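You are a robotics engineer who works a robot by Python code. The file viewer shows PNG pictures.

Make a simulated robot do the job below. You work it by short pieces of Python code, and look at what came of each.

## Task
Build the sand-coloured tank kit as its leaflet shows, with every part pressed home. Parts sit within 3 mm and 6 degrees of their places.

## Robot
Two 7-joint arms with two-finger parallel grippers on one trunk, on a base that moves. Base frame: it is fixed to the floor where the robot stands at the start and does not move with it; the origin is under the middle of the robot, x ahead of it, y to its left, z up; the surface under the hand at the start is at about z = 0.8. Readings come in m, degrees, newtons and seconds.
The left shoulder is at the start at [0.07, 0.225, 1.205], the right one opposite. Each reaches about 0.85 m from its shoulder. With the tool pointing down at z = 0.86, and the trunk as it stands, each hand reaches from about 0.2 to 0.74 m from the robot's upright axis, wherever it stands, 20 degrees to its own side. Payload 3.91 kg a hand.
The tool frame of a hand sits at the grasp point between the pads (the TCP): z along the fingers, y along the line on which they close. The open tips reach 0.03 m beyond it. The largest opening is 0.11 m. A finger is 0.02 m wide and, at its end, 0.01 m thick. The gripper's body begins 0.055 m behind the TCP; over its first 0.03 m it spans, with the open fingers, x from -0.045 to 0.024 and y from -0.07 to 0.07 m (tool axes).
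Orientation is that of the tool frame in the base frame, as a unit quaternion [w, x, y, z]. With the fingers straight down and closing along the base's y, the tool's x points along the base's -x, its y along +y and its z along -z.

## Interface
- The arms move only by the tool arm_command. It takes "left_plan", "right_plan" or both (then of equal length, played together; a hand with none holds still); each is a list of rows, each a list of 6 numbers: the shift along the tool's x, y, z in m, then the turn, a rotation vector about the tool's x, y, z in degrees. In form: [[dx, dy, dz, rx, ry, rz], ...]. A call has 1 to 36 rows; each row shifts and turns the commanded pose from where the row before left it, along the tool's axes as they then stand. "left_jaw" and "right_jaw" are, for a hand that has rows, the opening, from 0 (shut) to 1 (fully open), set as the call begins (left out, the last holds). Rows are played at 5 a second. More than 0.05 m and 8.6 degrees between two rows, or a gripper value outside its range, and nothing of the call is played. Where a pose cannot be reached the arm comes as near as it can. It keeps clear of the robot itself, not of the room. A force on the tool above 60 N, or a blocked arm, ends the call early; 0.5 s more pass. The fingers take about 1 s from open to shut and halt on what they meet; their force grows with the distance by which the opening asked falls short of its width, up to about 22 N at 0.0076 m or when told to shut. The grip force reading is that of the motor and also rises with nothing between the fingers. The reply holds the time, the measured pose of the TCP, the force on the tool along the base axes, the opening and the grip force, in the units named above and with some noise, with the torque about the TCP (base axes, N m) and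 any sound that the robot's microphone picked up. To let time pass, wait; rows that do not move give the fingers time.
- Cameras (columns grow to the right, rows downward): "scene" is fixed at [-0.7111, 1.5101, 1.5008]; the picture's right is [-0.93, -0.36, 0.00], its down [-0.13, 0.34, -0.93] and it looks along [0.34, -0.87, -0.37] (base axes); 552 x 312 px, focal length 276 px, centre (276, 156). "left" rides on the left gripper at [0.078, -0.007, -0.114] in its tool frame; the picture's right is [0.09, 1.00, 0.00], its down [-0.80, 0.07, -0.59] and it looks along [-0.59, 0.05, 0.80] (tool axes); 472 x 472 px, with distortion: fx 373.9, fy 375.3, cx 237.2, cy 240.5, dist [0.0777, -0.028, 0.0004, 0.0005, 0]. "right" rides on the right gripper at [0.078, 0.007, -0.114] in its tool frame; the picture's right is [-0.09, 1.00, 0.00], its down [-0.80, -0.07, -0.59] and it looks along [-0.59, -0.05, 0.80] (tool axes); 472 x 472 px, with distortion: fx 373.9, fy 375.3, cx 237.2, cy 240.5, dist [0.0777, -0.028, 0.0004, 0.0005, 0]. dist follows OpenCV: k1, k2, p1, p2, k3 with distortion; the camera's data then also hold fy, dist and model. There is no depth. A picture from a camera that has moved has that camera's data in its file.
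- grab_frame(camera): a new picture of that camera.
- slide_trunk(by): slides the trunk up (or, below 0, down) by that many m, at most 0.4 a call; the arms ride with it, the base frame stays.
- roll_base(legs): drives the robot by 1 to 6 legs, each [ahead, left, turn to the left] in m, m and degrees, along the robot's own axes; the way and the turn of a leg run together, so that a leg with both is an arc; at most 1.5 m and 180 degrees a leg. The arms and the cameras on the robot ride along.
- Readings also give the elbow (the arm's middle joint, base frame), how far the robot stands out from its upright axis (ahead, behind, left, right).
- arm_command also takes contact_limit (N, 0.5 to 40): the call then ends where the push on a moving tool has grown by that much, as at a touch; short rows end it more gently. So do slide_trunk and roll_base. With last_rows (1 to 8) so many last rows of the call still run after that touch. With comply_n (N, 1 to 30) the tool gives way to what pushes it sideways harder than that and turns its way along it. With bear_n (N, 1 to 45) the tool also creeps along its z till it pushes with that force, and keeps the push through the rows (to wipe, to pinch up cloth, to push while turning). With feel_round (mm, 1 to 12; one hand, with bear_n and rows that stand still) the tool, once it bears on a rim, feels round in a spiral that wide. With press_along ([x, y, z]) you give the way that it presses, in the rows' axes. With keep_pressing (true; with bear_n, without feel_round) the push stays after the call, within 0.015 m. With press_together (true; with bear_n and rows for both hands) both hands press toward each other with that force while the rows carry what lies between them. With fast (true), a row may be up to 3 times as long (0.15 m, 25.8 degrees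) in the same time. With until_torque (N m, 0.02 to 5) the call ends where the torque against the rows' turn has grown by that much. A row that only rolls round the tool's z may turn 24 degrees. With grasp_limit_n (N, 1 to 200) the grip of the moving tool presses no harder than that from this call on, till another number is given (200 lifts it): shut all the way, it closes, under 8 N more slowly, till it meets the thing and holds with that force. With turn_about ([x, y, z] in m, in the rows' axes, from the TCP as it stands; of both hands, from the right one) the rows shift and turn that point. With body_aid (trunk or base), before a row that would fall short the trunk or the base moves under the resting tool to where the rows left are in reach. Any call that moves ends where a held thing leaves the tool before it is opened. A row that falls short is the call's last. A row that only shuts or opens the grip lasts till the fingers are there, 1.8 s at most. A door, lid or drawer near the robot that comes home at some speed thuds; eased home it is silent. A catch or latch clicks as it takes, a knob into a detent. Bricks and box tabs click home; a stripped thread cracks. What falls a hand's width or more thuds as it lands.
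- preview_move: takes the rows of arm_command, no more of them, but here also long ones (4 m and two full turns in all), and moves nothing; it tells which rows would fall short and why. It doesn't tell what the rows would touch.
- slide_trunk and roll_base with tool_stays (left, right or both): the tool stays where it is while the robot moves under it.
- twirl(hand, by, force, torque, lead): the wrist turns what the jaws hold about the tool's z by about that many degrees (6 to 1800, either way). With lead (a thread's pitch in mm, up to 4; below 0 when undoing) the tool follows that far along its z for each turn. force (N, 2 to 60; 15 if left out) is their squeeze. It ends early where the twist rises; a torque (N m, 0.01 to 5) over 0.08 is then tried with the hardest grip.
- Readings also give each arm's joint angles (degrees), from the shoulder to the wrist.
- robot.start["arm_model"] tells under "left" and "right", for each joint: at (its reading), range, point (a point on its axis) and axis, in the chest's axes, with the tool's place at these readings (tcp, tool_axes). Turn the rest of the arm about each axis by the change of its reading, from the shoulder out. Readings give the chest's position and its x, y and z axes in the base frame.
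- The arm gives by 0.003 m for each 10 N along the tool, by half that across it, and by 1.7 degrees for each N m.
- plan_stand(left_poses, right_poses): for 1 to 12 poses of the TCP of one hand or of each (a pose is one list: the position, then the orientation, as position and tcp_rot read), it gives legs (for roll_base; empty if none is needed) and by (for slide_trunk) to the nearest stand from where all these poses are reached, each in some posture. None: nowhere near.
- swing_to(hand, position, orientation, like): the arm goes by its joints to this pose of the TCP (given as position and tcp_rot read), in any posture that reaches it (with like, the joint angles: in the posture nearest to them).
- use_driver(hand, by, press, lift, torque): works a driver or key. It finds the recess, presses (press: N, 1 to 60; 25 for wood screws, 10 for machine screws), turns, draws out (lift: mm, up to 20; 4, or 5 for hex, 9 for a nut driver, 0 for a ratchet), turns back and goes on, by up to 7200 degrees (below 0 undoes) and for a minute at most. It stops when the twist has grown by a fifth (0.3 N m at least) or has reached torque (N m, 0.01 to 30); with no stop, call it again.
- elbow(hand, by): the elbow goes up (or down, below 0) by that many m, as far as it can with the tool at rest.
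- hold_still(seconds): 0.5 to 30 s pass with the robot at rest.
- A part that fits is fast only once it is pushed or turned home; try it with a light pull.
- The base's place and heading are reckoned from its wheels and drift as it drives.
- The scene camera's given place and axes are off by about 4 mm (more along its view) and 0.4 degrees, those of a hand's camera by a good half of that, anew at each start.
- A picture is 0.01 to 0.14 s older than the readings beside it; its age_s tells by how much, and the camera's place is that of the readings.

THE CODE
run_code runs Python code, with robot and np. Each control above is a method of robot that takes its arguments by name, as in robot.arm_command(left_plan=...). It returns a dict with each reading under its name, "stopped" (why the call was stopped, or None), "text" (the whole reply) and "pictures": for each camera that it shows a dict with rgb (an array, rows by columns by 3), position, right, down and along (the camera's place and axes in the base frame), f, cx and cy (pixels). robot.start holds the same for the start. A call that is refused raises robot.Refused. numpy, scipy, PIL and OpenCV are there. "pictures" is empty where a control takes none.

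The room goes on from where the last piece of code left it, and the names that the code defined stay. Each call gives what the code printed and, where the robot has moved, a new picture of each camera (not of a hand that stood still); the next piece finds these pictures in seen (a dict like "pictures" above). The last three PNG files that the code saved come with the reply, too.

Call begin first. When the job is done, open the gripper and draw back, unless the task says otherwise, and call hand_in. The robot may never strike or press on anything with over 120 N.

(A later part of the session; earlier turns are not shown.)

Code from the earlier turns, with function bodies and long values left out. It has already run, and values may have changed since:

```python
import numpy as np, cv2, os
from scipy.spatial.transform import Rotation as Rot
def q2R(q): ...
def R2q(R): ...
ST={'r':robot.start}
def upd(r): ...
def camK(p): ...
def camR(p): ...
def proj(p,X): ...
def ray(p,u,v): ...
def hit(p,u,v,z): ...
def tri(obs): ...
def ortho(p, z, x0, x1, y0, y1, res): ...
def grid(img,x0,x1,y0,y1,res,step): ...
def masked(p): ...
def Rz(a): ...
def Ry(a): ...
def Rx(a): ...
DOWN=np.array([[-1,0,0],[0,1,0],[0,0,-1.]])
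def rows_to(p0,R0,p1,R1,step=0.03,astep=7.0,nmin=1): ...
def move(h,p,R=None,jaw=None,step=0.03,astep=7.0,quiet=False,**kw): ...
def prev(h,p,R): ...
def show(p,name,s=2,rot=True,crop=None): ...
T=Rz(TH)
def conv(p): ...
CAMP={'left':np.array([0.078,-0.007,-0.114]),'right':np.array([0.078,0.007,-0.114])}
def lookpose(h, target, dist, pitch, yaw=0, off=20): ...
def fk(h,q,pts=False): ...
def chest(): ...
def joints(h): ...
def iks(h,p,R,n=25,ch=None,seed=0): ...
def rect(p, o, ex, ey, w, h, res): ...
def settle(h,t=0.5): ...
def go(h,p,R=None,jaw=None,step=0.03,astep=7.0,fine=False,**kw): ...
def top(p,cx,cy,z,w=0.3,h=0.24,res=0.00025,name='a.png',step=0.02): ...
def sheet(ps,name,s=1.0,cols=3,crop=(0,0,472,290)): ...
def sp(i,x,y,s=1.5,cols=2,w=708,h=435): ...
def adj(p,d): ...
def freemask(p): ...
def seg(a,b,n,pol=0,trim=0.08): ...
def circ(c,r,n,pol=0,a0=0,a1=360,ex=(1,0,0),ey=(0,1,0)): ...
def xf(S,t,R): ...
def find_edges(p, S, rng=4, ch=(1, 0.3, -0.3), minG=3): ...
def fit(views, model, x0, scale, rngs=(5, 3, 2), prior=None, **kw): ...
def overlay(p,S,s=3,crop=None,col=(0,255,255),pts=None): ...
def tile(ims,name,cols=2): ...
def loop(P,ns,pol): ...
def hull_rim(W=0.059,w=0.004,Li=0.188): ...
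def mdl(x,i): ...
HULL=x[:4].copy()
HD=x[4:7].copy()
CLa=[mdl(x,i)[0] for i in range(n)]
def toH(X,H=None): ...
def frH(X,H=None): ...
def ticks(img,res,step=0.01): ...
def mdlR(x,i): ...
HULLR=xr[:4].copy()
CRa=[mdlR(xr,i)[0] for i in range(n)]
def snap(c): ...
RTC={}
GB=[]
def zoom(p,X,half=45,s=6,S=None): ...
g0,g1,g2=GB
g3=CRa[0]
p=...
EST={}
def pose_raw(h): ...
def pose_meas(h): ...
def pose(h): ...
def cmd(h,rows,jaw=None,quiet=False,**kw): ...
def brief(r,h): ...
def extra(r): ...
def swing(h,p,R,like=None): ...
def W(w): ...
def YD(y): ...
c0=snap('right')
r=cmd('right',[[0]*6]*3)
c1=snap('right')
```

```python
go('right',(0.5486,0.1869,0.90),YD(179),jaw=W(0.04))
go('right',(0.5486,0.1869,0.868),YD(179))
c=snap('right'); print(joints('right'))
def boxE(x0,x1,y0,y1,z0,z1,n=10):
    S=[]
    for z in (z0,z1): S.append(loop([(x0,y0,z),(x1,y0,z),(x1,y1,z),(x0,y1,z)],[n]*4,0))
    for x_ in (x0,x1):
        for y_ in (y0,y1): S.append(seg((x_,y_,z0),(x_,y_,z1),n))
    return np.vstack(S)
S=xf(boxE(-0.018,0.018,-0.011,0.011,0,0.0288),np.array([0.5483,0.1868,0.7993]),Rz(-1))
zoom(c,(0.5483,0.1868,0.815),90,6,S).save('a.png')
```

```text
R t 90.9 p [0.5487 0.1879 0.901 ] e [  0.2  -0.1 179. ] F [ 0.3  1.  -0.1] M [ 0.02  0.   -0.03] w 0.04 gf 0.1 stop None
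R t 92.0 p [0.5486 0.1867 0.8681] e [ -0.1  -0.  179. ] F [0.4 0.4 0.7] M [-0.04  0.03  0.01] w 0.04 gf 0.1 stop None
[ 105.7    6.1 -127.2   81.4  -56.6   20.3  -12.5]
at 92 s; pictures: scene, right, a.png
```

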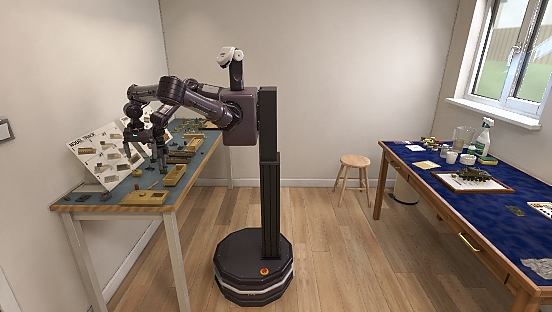

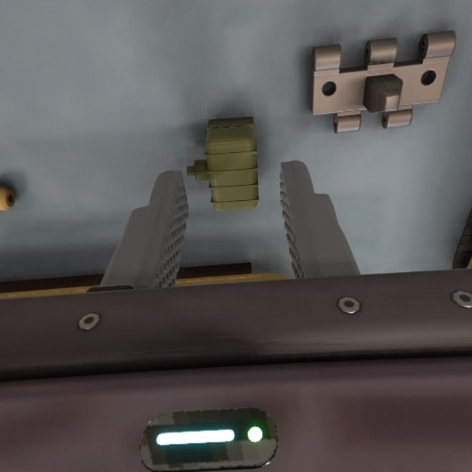

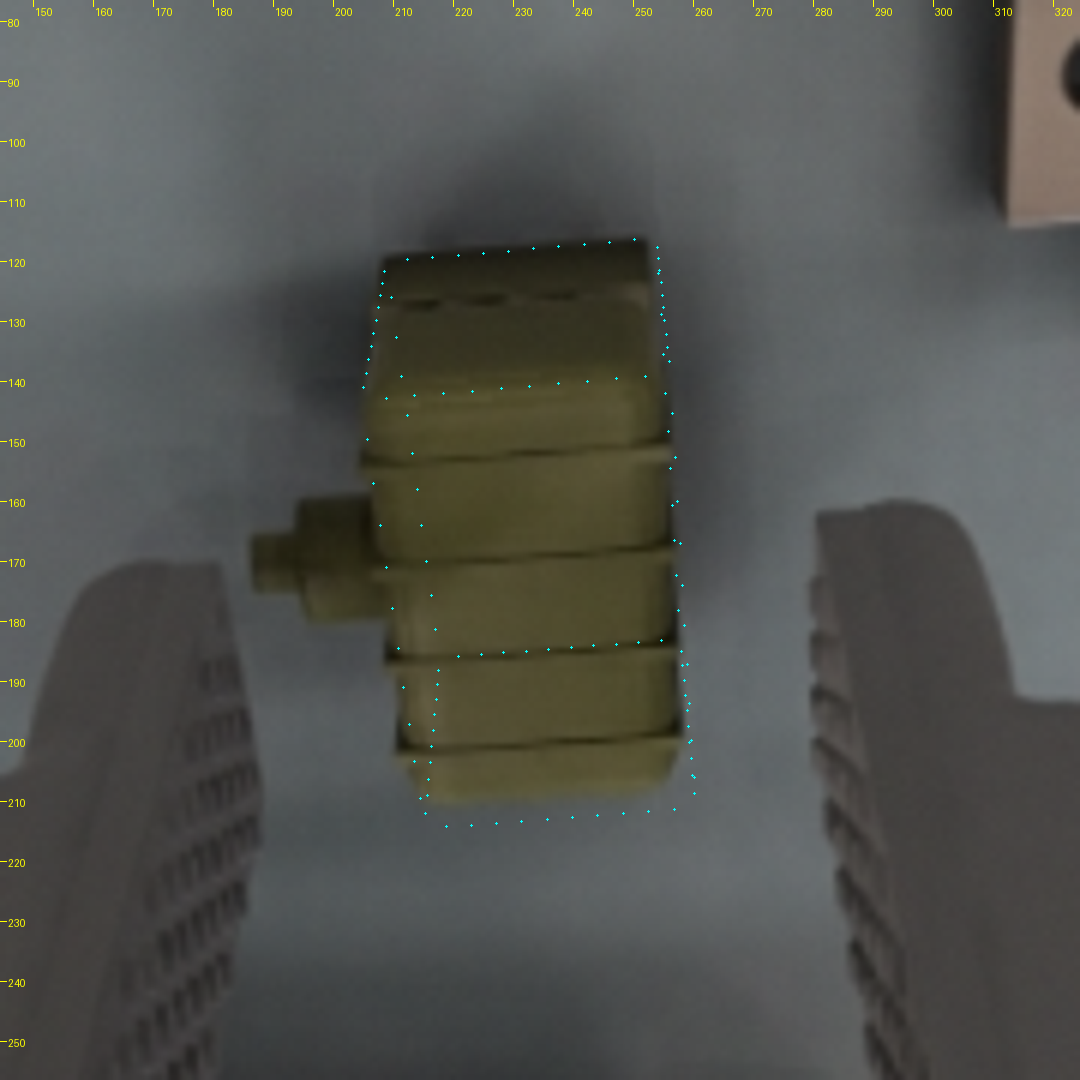

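```python
Z=[0]*6
go('right',(0.5483,0.1871,0.8525),YD(179),step=0.004,contact_limit=3)
r=cmd('right',[Z]*2,jaw=W(0.026))
r=cmd('right',[Z]*5,jaw=0)
c1=snap('right'); GP=pose('right')
go('right',(0.5483,0.1871,0.91),YD(179),step=0.012)
c2=snap('right')
def inhand(c,S,t,R): return xf(xf(S,np.array(t),R),c['tp'],c['tR'])
GBM=boxE(-0.018,0.018,-0.011,0.011,0,0.0288)
Rin=DOWN.T   # part frame (z up, x along tool -x) in the tool frame
tin=np.array([0,0,GP[0][2]-0.7993])
tile([zoom(c,c['tp']+c['tR']@[0,0,0.04],60,5,inhand(c,GBM,tin,Rin)) for c in (c1,c2)],'a.png')
```

```text
R t 93.3 p [0.5483 0.187  0.8521] e [ -0.1  -0.  179. ] F [0.5 0.1 0.9] M [-0.02 -0.02  0.  ] w 0.04 gf 0.0 stop None
R t 94.3 p [0.5482 0.1869 0.853 ] e [ -0.1  -0.1 179. ] F [-0.4  1.1  2.8] M [ 0.07 -0.03 -0.01] w 0.0264 gf 0.3 stop None
R t 95.9 p [0.5482 0.1867 0.8527] e [ -0.1  -0.2 179. ] F [0.1 0.3 2.3] M [ 0.02  0.   -0.02] w 0.0214 gf 22.5 stop None
R t 97.5 p [0.5476 0.187  0.9097] e [ -0.1  -0.1 179. ] F [ 1.   0.1 -0.4] M [-0.03  0.02  0.01] w 0.0214 gf 21.7 stop None
at 97 s; pictures: scene, right, a.png
```

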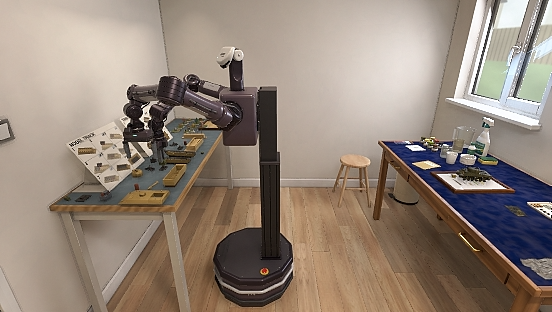

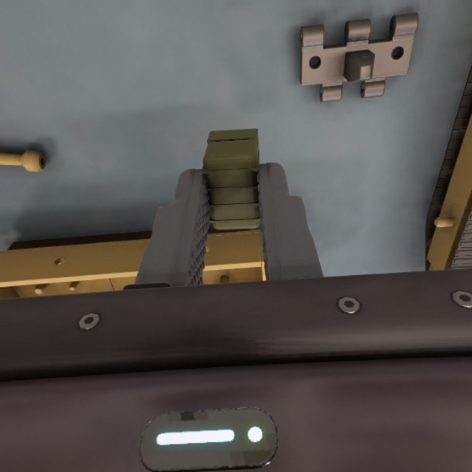

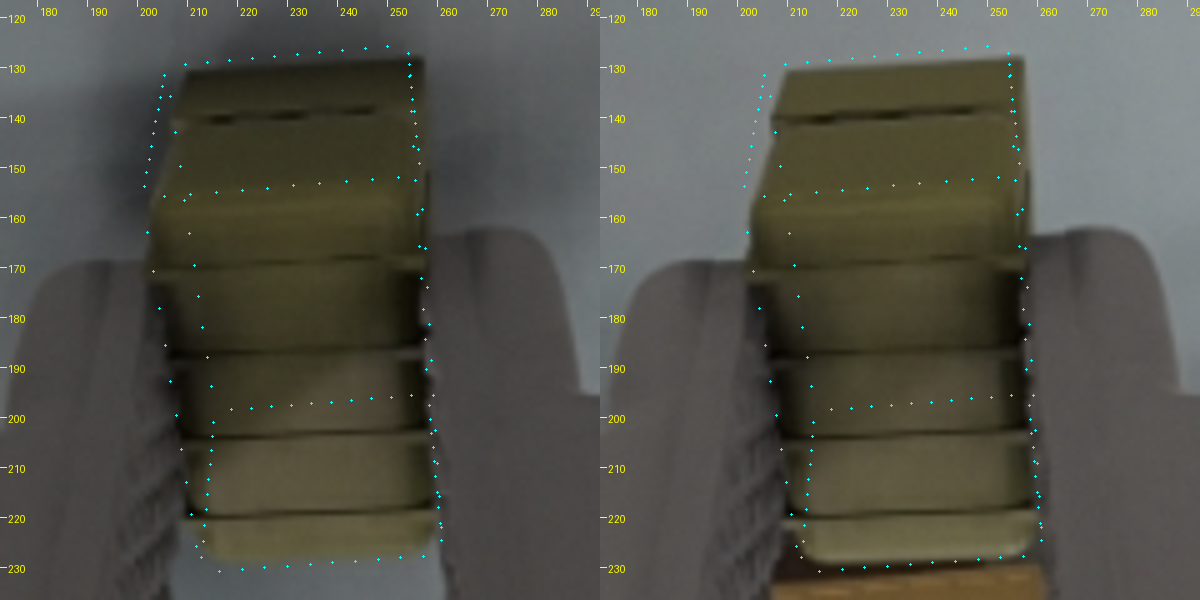

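```python
go('right',(0.5483,0.1871,0.86),YD(179),step=0.015)
go('right',(0.5483,0.1871,0.8538),YD(179),step=0.002,contact_limit=3)
r=cmd('right',[Z]*3,jaw=W(0.03))
c0=snap('right')
r=cmd('right',[Z]*5,jaw=0)
c1=snap('right'); GP=pose('right')
go('right',(0.5483,0.1871,0.91),YD(179),step=0.012)
c2=snap('right')
tin=np.array([0,0,GP[0][2]-0.7993])
tile([zoom(c,c['tp']+c['tR']@[0,0,0.04],60,4,inhand(c,GBM,tin,Rin)) for c in (c0,c1,c2)],'a.png',3)
```

```text
R t 98.7 p [0.5481 0.1874 0.8601] e [  0.    0.1 179. ] F [0.7 0.3 0.6] M [-0.01 -0.01 -0.03] w 0.0214 gf 21.9 stop None
R t 100.1 p [0.5484 0.1866 0.8539] e [  0.    0.1 178.9] F [-0.  -0.1  0.3] M [ 0.01 -0.    0.01] w 0.0214 gf 22.3 stop None
R t 101.3 p [0.5485 0.1862 0.8541] e [  0.1   0.1 178.9] F [-0.4  0.5  1. ] M [-0.02 -0.   -0.02] w 0.0304 gf 0.0 stop None
R t 102.9 p [0.5485 0.1862 0.8539] e [  0.1   0.1 178.9] F [ 0.2 -0.2  1. ] M [-0.05 -0.01 -0.01] w 0.021 gf 22.1 stop None
R t 104.4 p [0.548  0.1876 0.9098] e [  0.1   0.  178.9] F [ 0.1 -0.  -1. ] M [ 0.01 -0.    0.03] w 0.021 gf 22.3 stop None
at 104 s; pictures: scene, a.png
```

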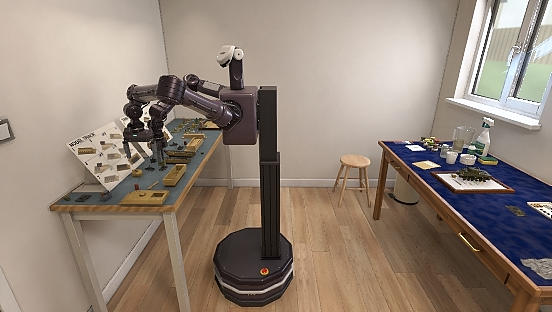

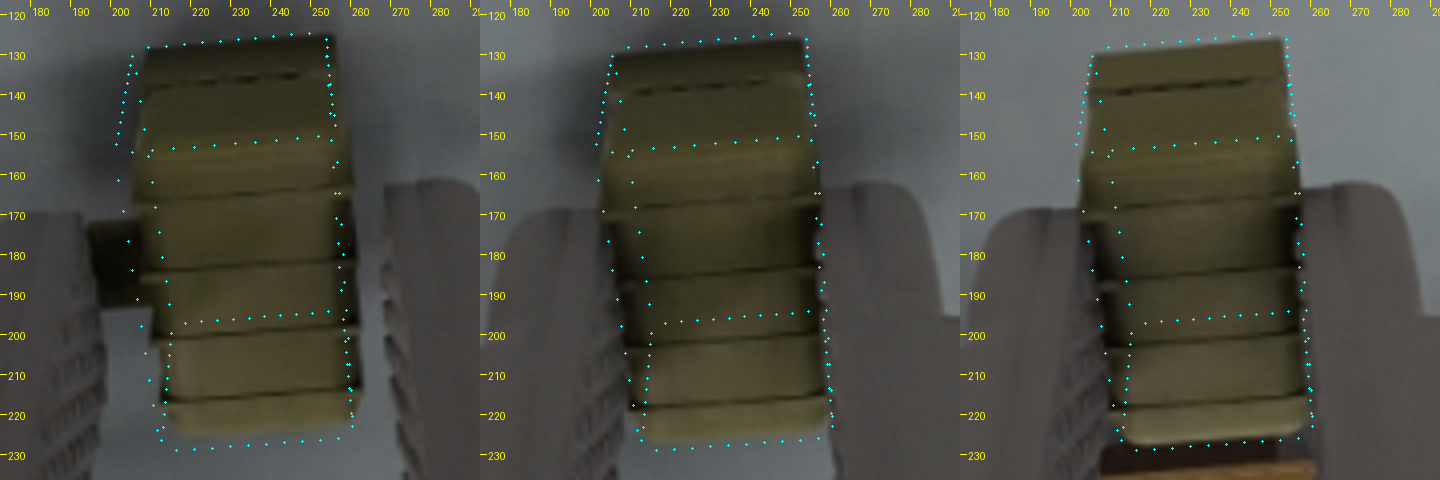

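```python
def mkmask(c,held=None,w=None):
    h=c['cam']; w=ST['r'][h+'_grip_width'] if w is None else w
    m=np.ones((472,472),np.uint8)
    body=[(0,262),(472,283),(472,472),(0,472)] if h=='left' else [(0,294),(472,264),(472,472),(0,472)]
    cv2.fillPoly(m,[np.array(body,np.int32)],0)
    for s in (-1,1):
        P=[(x_,s*(w/2+y_),z_) for x_ in (-0.011,0.011) for y_,z_ in ((0,0.031),(0.011,0.031),(0.016,0.005),(0.021,-0.04),(0,-0.04))]
        uv=proj(c,np.array(P)@c['tR'].T+c['tp']); cv2.fillConvexPoly(m,cv2.convexHull(uv.astype(np.int32)),0)
    if held is not None:
        uv=proj(c,held[:,:3]); uv=uv[uv[:,0]>-900]; cv2.fillConvexPoly(m,cv2.convexHull(uv.astype(np.int32)),0)
    m=cv2.erode(m,np.ones((7,7),np.uint8)); m[:3]=0; m[:,:3]=0; m[:,-3:]=0
    c['mask']=m; return m
def locate(c,M,H0,sig=(0.002,0.002,0.001,1.0),rngs=(6,4,2),**kw):
    H0=np.array(H0,float); sig=np.array(sig)
    x=fit(1,lambda x,i:(c,xf(M,x[:3],Rz(x[3]))),H0,[0.001,0.001,0.001,0.3],rngs,prior=lambda x:(x-H0)/sig*0.3,**kw)
    print('located',np.round(x,4)); return x
RIM=hull_rim(*HD)
tin=np.array([-0.0006,0,0.0546])
def tcp_for(X,Rpart,tin,Rin):
    Rt=Rpart@Rin.T; return np.array(X)-Rt@tin,Rt
Rp=Rz(HULLR[3]+270)   # part frame yaw
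p,R=tcp_for(frH((0.1602,0,0.012),HULLR),Rp,tin,Rin); print(p)
go('right',(0.5,0.2,0.925),R)
go('right',p,R)
c=snap('right'); held=inhand(c,GBM,tin,Rin); mkmask(c,held)
H=locate(c,RIM,HULLR)
print('part in hull frame',np.round(toH(c['tp']+c['tR']@tin,H)*1000,2), 'pose',pose('right')[0],c['tp'])
overlay(c,np.vstack([xf(RIM,H[:3],Rz(H[3])),held]),3).save('a.png')
```

```text
[0.44937065 0.20552012 0.913279  ]
R t 105.4 p [0.5001 0.2    0.9256] e [  0.1  -0.1 179.8] F [ 0.8 -0.5 -0.2] M [-0.07  0.02  0.03] w 0.021 gf 22.3 stop None
R t 106.6 p [0.4496 0.2049 0.9127] e [ -0.1  -0.  179.7] F [ 0.3 -0.7  0.6] M [ 0.01 -0.06 -0.02] w 0.021 gf 21.8 stop None
n 75 med res 0.13
located [  0.4505   0.3651   0.8478 -90.4205]
part in hull frame [160.31   0.32  10.62] pose [0.44963291 0.20493631 0.91273237] [0.4502667  0.20453926 0.91307151]
at 107 s; pictures: scene, right, a.png
```

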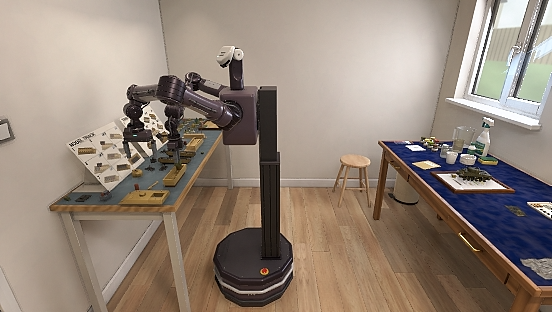

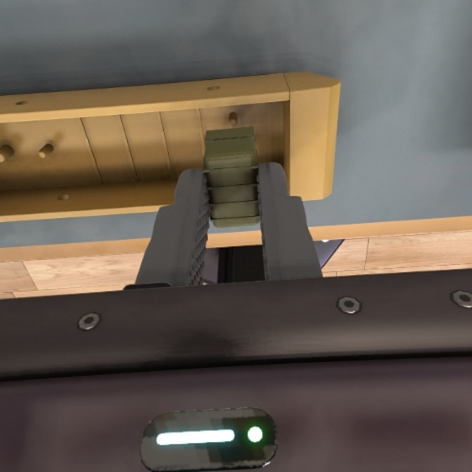

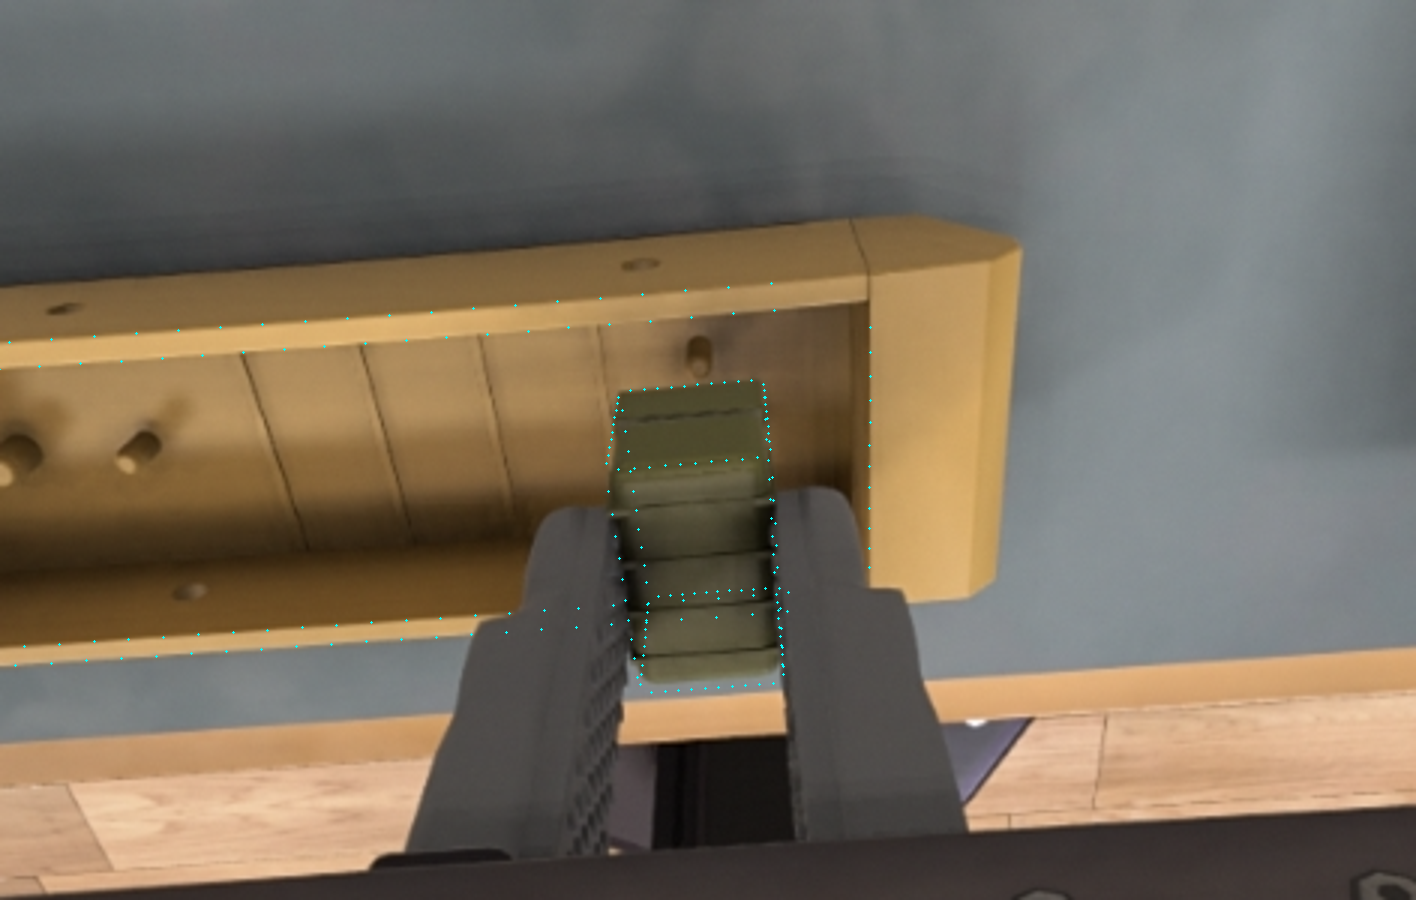

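```python
def rel(h,d,n=None,dyaw=0,step=0.004,tail=2,**kw):
    p,R=pose(h); d=np.array(d,float)
    rows=rows_to(p,R,p+d,Rz(dyaw)@R,step,3.0,n or 1)+[Z]*tail
    return cmd(h,rows,**kw)
def check(h,M,Mheld,tin,Rin,H0,name=None,s=3,**kw):
    c=snap(h); held=inhand(c,Mheld,tin,Rin); mkmask(c,held)
    H=locate(c,M,H0,**kw); X=toH(c['tp']+c['tR']@tin,H)
    e=Rot.from_matrix(Rz(H[3]).T@c['tR']@Rin).as_euler('xyz',degrees=True)
    print('part in frame',np.round(X*1000,2),np.round(e,2))
    if name: overlay(c,np.vstack([xf(M,H[:3],Rz(H[3])),held]),s).save(name)
    return X,e,H,c
rel('right',(0,0,-0.028),step=0.005,contact_limit=3)
X,e,H,c=check('right',RIM,GBM,tin,Rin,HULLR)
d=Rz(H[3])@np.array([0.1602-X[0],-X[1],0]); print(d)
rel('right',d)
X,e,H,c=check('right',RIM,GBM,tin,Rin,HULLR)
r=rel('right',(0,0,-0.016),step=0.001,contact_limit=4)
X,e,H,c=check('right',RIM,GBM,tin,Rin,HULLR,'a.png')
```

```text
R t 108.4 p [0.45   0.2052 0.8845] e [ -0.2  -0.1 179.8] F [ 0.2  0.3 -0.5] M [-0.01  0.01  0.  ] w 0.021 gf 21.8 stop None
n 61 med res 0.15
located [  0.4505   0.3667   0.8464 -90.3078]
part in frame [160.73   1.12 -18.05] [ -0.25  -0.06 -89.82]
[-0.00111842  0.0005327   0.        ]
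R t 109.1 p [0.4492 0.2058 0.8843] e [ -0.2  -0.1 179.8] F [-0.3 -0.1  0.4] M [-0.02 -0.02 -0.02] w 0.021 gf 22.4 stop None
n 62 med res 0.14
located [  0.4504   0.366    0.8465 -90.4458]
part in frame [159.92   0.23 -17.45] [ -0.18  -0.05 -89.77]
R t 112.8 p [0.4482 0.2055 0.8727] e [ -0.2  -0.1 179.8] F [0.  0.1 0. ] M [ 0.02 -0.01  0.03] w 0.021 gf 22.2 stop stopped in row 16 (right hand): the force on the tool changed by as much as was asked; the commanded pose now lies on the row's line, as far along as the tool got
   > stopped in row 16 (right hand): the force on the tool changed by as much as was asked; the commanded pose now lies on the row's line, as far along as the tool got
n 56 med res 0.18
located [  0.4494   0.3665   0.8475 -90.4894]
part in frame [160.79   0.17 -30.33] [ -0.24  -0.03 -89.7 ]
at 113 s; pictures: scene, right, a.png
```

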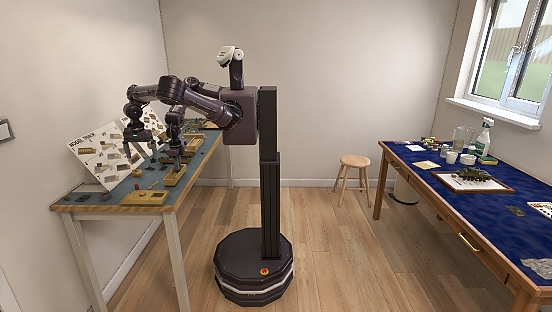

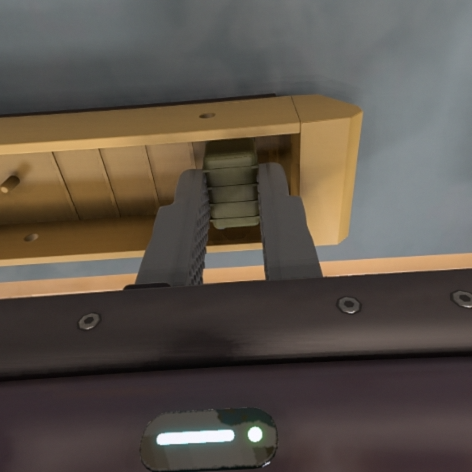

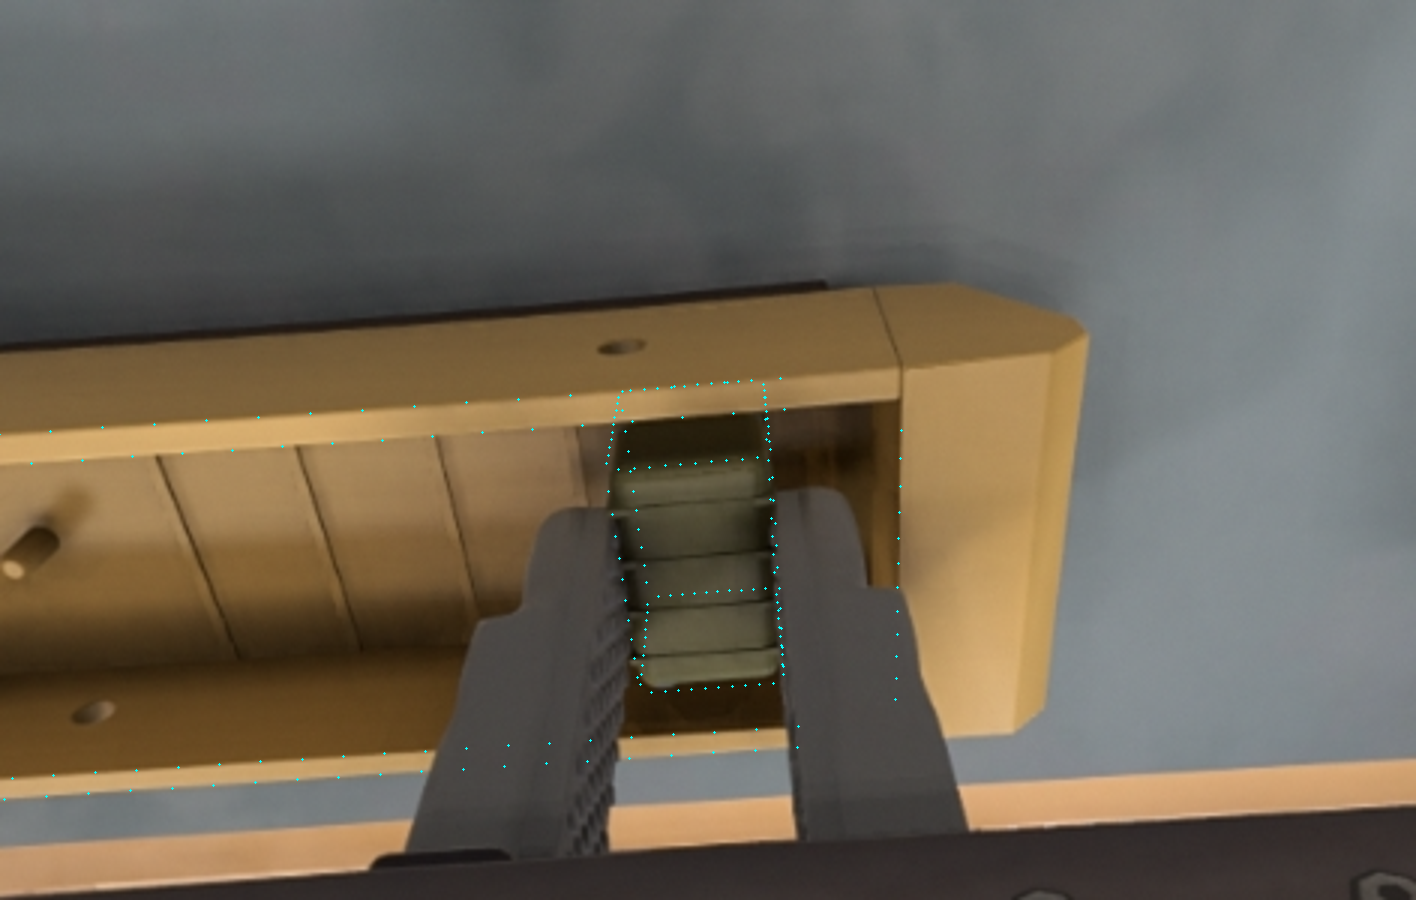

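```python
for F in (10,20):
    r=cmd('right',[Z]*8,bear_n=F)
    X,e,H,c=check('right',RIM,GBM,tin,Rin,HULLR,'a.png')
```

```text
R t 114.5 p [0.4485 0.2057 0.8724] e [ -0.1  -0.2 179.8] F [-1.5 -0.4 11.5] M [-0.11  0.12 -0.02] w 0.021 gf 21.6 stop None
n 56 med res 0.16
located [  0.4495   0.3665   0.8474 -90.4661]
part in frame [160.71   0.25 -30.5 ] [ -0.13  -0.11 -89.77]
R t 116.3 p [0.4488 0.2058 0.8707] e [ -0.2  -0.  179.8] F [-2.1 -2.9 21.3] M [-0.08  0.07  0.02] w 0.021 gf 22.2 stop None
n 56 med res 0.14
located [  0.4488   0.367    0.8469 -90.3868]
part in frame [160.52   0.16 -30.96] [ -0.19  -0.09 -89.82]
at 116 s; pictures: scene, a.png
```

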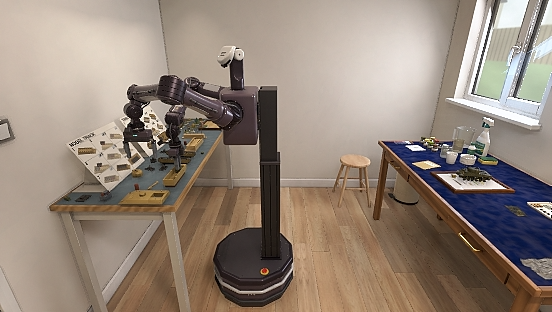

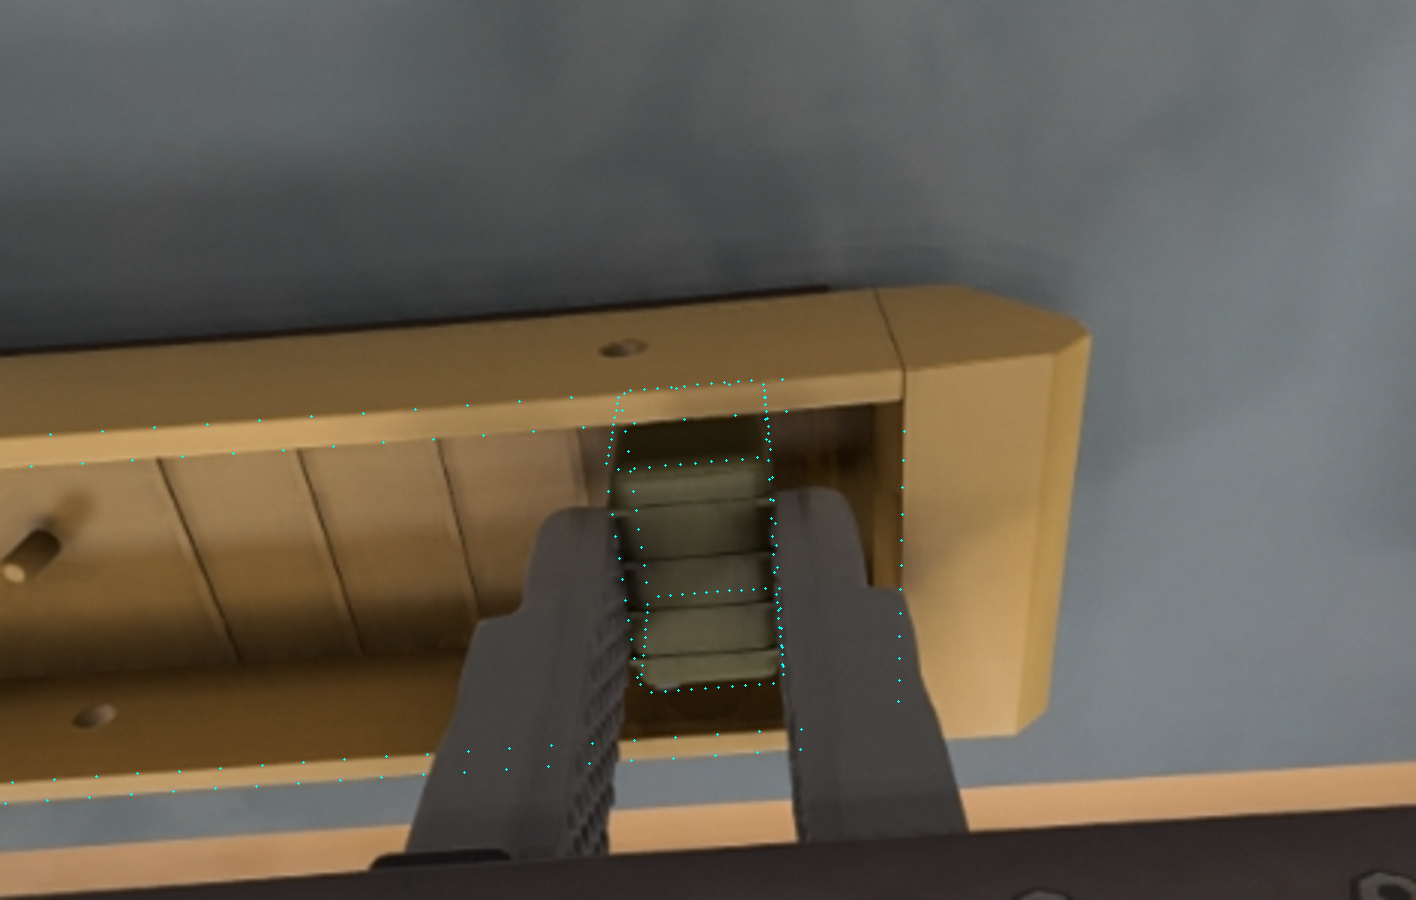

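```python
print(r['text']); print([k for k in r.keys()])
for i in range(6):
    r=rel('right',(0,0,0.0015),tail=3)
    Fz=r['right_force'][2]
    if Fz<-3: break
X,e,H,c=check('right',RIM,GBM,tin,Rin,HULLR,'a.png',sig=(0.002,0.002,0.003,1))
```

```text
time_s: 116.3
left_position: [0.2935, 0.6302, 1.0495]
left_tcp_rot: [0.002, 0.566, 0.824, -0.003]
left_force: [0.0, -0.4, -1.1]
left_mean force: [0.03, 0.07, 0.05]
left_moment: [0.01, -0.01, 0.01]
left_grip_width: 0.11
left_grip_force: 0.1
left_joint angles: [136.2, 46.0, -130.9, 105.0, -77.4, 28.1, 50.6]
left_elbow: [0.0081, 0.6968, 1.3519]
right_position: [0.3456, 0.3525, 0.8708]
right_tcp_rot: [-0.002, 0.984, 0.181, 0.0]
right_force: [-0.9, -3.5, 21.3]
right_mean force: [-1.46, -3.04, 18.79]
right_moment: [-0.1, 0.04, 0.02]
right_grip_width: 0.021
right_grip_force: 22.2
right_joint angles: [105.9, 9.5, -121.1, 101.0, -59.1, 10.1, 0.5]
right_elbow: [0.3773, 0.1004, 1.2748]
right joints allow a turn about the tool's z of: [180.0, -190.0]
trunk travel left (down, up): [-0.699, 0.241]
robot x, y, heading: [-0.051, 0.2094, 21.3]
stands out: [0.543, 0.265, 0.512, 0.322]
chest position: [-0.0488, 0.2127, 1.205]
chest axes: [[0.9321, 0.3622, -0.002], [-0.3622, 0.9321, -0.0009], [0.0015, 0.0015, 1.0]]
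['stopped', 'text', 'time_s', 'left_position', 'left_tcp_rot', 'left_force', 'left_mean force', 'left_moment', 'left_grip_width', 'left_grip_force', 'left_joint angles', 'left_elbow', 'right_position', 'right_tcp_rot', 'right_force', 'right_mean force', 'right_moment', 'right_grip_width', 'right_grip_force', 'right_joint angles', 'right_elbow', "right joints allow a turn about the tool's z of", 'trunk travel left (down, up)', 'robot x, y, heading', 'stands out', 'chest position', 'chest axes', 'pictures']
R t 117.2 p [0.449  0.2059 0.8707] e [ -0.2  -0.  179.8] F [-1.8 -1.7 16.2] M [-0.06  0.04  0.03] w 0.021 gf 21.9 stop None
R t 118.1 p [0.449  0.206  0.8707] e [ -0.2   0.  179.8] F [-0.5 -1.5 14. ] M [-0.04  0.06  0.05] w 0.021 gf 21.5 stop None
R t 119.0 p [0.4489 0.206  0.8708] e [ -0.2   0.  179.8] F [ 1.8 -0.6  8.6] M [-0.04  0.    0.02] w 0.021 gf 21.6 stop None
R t 119.9 p [0.4489 0.206  0.8708] e [ -0.2   0.  179.7] F [0.5 0.4 5.6] M [-0.06 -0.02 -0.01] w 0.021 gf 21.9 stop None
R t 120.8 p [0.449 0.206 0.872] e [ -0.2  -0.1 179.8] F [-1.   0.1  1.9] M [ 0.01 -0.03  0.03] w 0.021 gf 21.8 stop None
R t 121.7 p [0.449  0.2059 0.873 ] e [ -0.1  -0.1 179.8] F [ 0.5 -0.5 -0.2] M [-0.02 -0.02 -0.01] w 0.021 gf 22.0 stop None
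n 56 med res 0.16
located [  0.4493   0.3671   0.8473 -90.4761]
part in frame [160.82  -0.02 -30.3 ] [ -0.07  -0.18 -89.72]
at 122 s; pictures: scene, a.png
```

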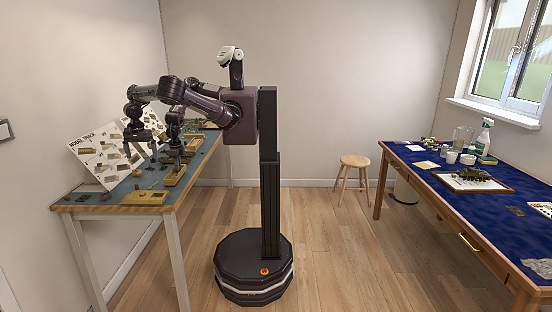

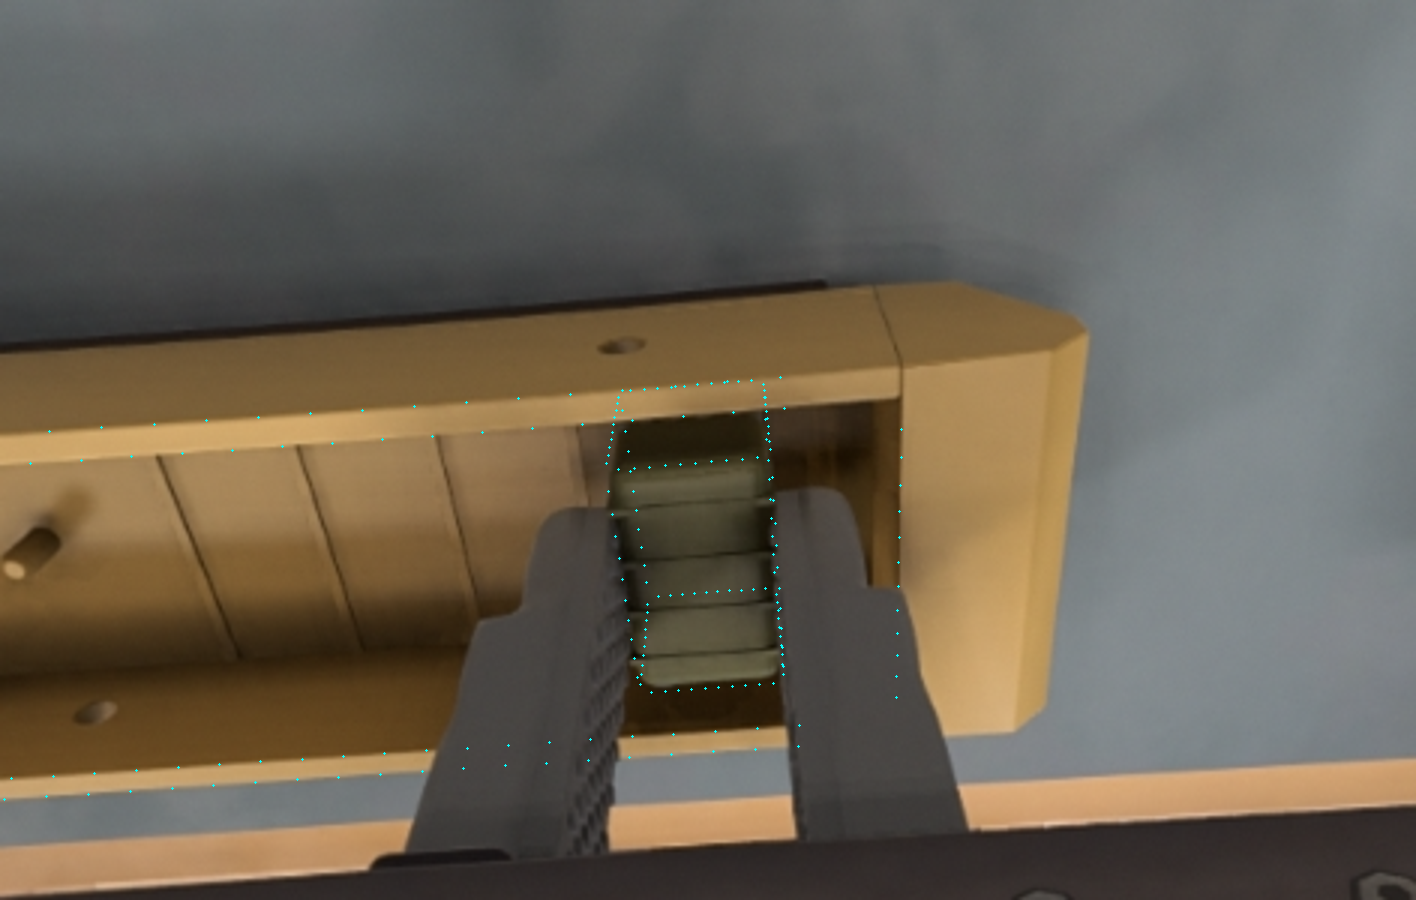

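```python
def mf(r,h): return np.round(T.T@np.array(r.get(h+'_mean force',r[h+'_force'])),2)
for i in range(3):
    r=rel('right',(0,0,0.001),tail=4); print(mf(r,'right'))
    X,e,H,c=check('right',RIM,GBM,tin,Rin,HULLR,'a.png',sig=(0.002,0.002,0.003,1))
    if mf(r,'right')[2]<-3: break
```

```text
R t 122.8 p [0.4489 0.2058 0.8736] e [ -0.2  -0.1 179.8] F [-0.4 -0.4  0.5] M [ 0.03 -0.02  0.02] w 0.021 gf 21.8 stop None
[-0.36  0.2  -0.25]
n 57 med res 0.18
located [  0.4489   0.3661   0.8469 -90.407 ]
part in frame [160.7    0.12 -29.13] [ -0.2   -0.09 -89.81]
R t 123.9 p [0.4486 0.2054 0.8744] e [ -0.2  -0.1 179.8] F [ 0.1 -0.3 -0.2] M [ 0.01 -0.    0.  ] w 0.021 gf 22.1 stop None
[0.11 0.26 0.11]
n 57 med res 0.17
located [  0.4487   0.366    0.8479 -90.3216]
part in frame [160.7    0.19 -28.4 ] [ -0.24  -0.05 -89.84]
R t 125.0 p [0.4488 0.2053 0.8752] e [ -0.2  -0.1 179.8] F [-0.2 -0.  -0.5] M [ 0.03 -0.02 -0.04] w 0.021 gf 22.3 stop None
[-0.2   0.12 -0.27]
n 58 med res 0.16
located [  0.4501   0.3668   0.848  -90.3699]
part in frame [160.69   0.14 -27.73] [ -0.29  -0.09 -89.9 ]
at 125 s; pictures: scene, a.png
```

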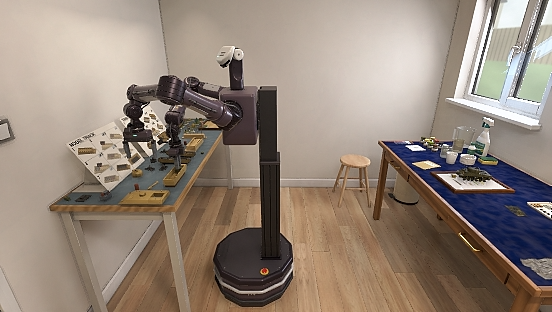

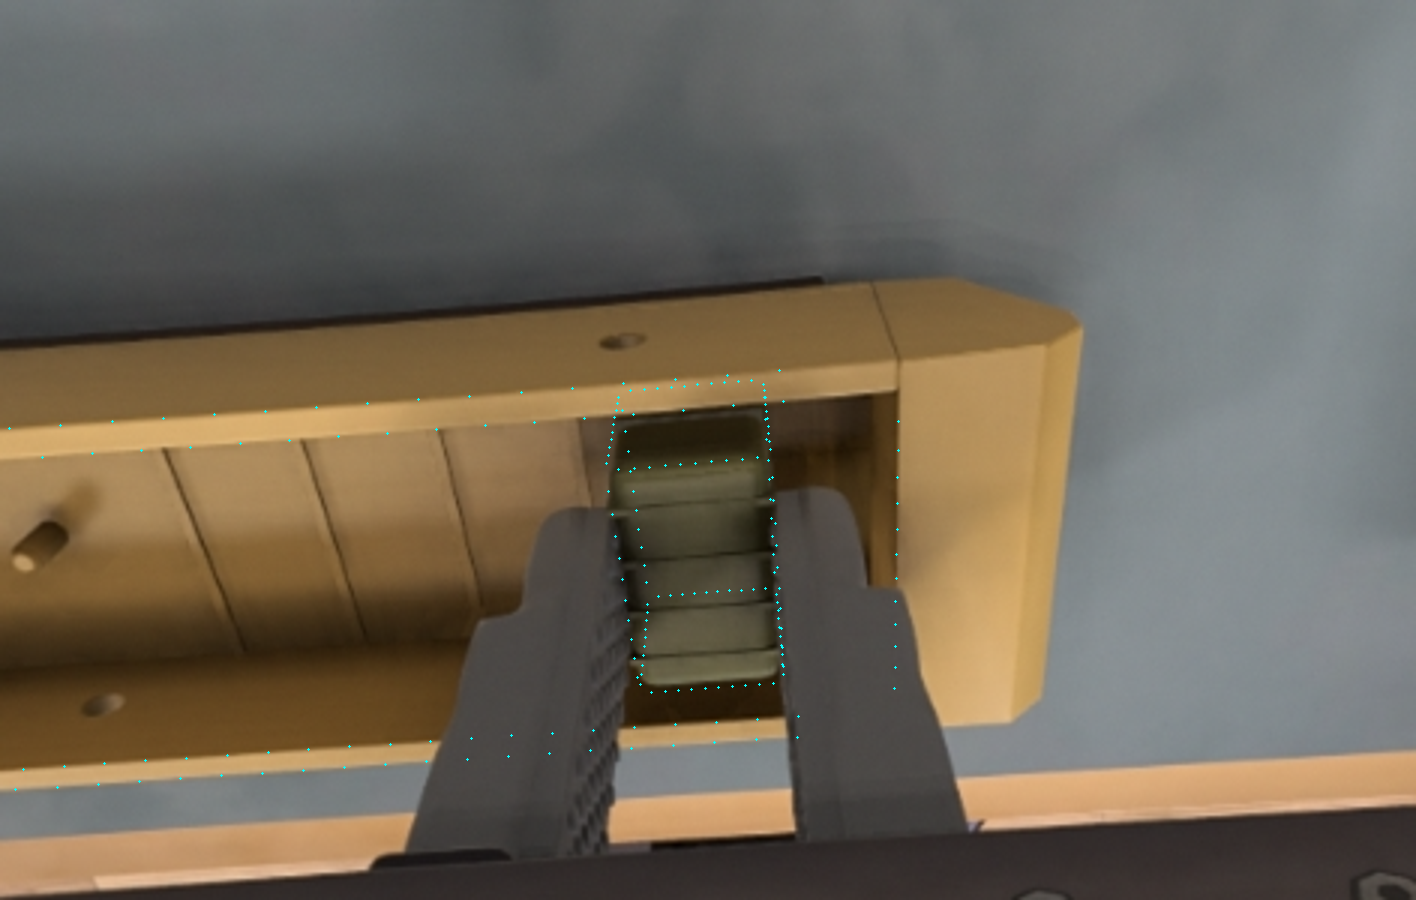

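```python
ims=[]
for c_,H_ in ((CLa[5],HULL),(CLa[4],HULL),(c,H)):
    im=rect(c_,frH((0.2,-0.025,0.005),H_),Rz(H_[3])@[-1,0,0],np.array([0,0,-1.]),0.21,0.05,0.00015)
    im=np.clip((im/255.)**0.7*300,0,255).astype(np.uint8)
    ims.append(ticks(im,0.00015,0.005))
tile(ims,'a.png',1)
```

```text
at 125 s; pictures: a.png
```

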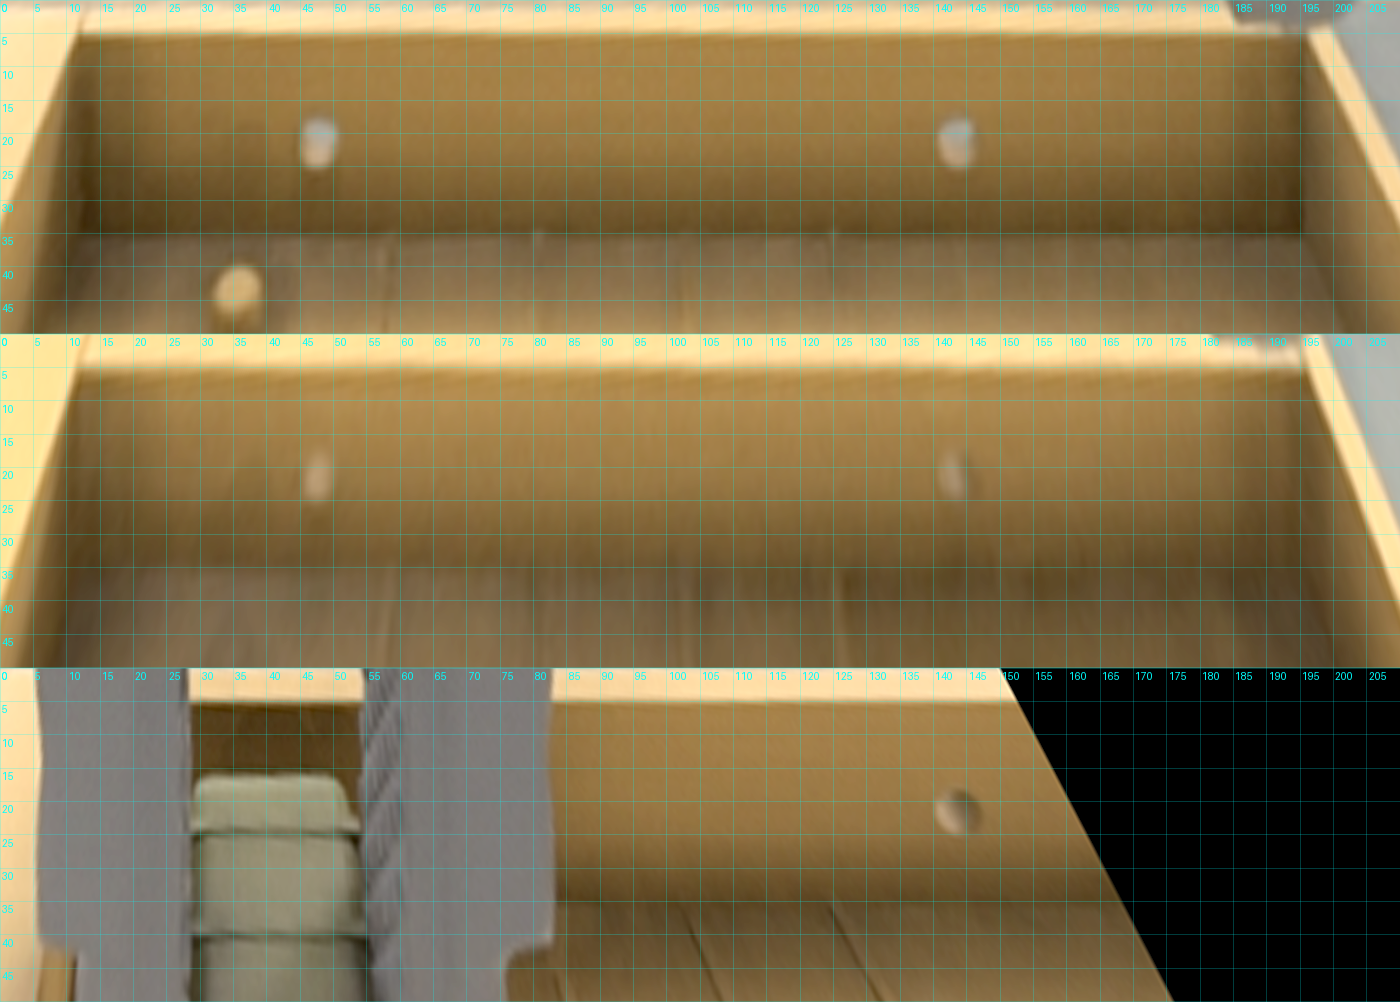

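```python
def unload(h,axis=(0,0,1),lim=1.5):
    ax=np.array(axis,float)
    for i in range(4):
        r=ST['r']; f=(T.T@np.array(r[h+'_force']))@ax
        if f<lim: break
        r=rel(h,ax*(f/3300.),step=0.003,tail=3,quiet=True)
    brief(r,h); extra(r); return r
r=rel('right',(0,0,-0.004),step=0.001,contact_limit=4)
r=cmd('right',[Z]*14,bear_n=30)
X,e,H,c=check('right',RIM,GBM,tin,Rin,HULLR,'a.png')
unload('right')
for i in range(3):
    r=rel('right',(0,0,0.0008),tail=4); print(mf(r,'right'))
    X,e,H,c=check('right',RIM,GBM,tin,Rin,HULLR,'b.png',sig=(0.002,0.002,0.003,1))
    if mf(r,'right')[2]<-2: break
```

```text
R t 126.7 p [0.4484 0.2061 0.8705] e [ -0.2  -0.1 179.9] F [-0.4  0.6  0.4] M [-0.   -0.01 -0.01] w 0.021 gf 22.0 stop stopped in row 6 (right hand): the force on the tool changed by as much as was asked; the commanded pose now lies on the row's line, as far along as the tool got
   > stopped in row 6 (right hand): the force on the tool changed by as much as was asked; the commanded pose now lies on the row's line, as far along as the tool got
R t 129.7 p [0.45   0.2059 0.8693] e [ -0.4   0.1 179.9] F [-3.6 -4.5 28.1] M [0.04 0.07 0.04] w 0.0215 gf 22.5 stop None
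n 58 med res 0.15
located [  0.4496   0.3663   0.8463 -90.2459]
part in frame [160.08   0.17 -31.77] [ -0.41   0.1  -89.96]
R t 133.9 p [0.4487 0.2055 0.8712] e [ -0.2  -0.1 179.8] F [0.2 0.6 0.4] M [ 0.    0.01 -0.04] w 0.0215 gf 21.8 stop None
R t 135.0 p [0.449  0.2056 0.8719] e [ -0.2  -0.1 179.8] F [ 0.1  0.9 -0.3] M [-0.01  0.    0.  ] w 0.021 gf 21.7 stop None
[-0.03  0.43 -0.05]
n 57 med res 0.15
located [  0.4493   0.3661   0.847  -90.0734]
part in frame [160.32   0.12 -30.47] [ -0.22  -0.01 -90.11]
R t 136.1 p [0.4492 0.2054 0.8729] e [ -0.2  -0.1 179.8] F [ 0.7 -0.2  0.1] M [ 0.01  0.03 -0.02] w 0.021 gf 22.2 stop None
[0.02 0.14 0.21]
n 57 med res 0.13
located [  0.4493   0.3657   0.8474 -90.0386]
part in frame [160.47   0.11 -29.01] [ -0.28  -0.05 -90.17]
R t 137.2 p [0.4494 0.2052 0.8736] e [ -0.3  -0.1 179.8] F [-0.5  0.5 -0.7] M [ 0.02 -0.01 -0.01] w 0.021 gf 21.7 stop None
[-0.08 -0.12  0.25]
n 57 med res 0.13
located [  0.4493   0.3658   0.8475 -90.0449]
part in frame [160.44   0.04 -29.08] [ -0.27  -0.05 -90.16]
at 137 s; pictures: scene, a.png, b.png
```

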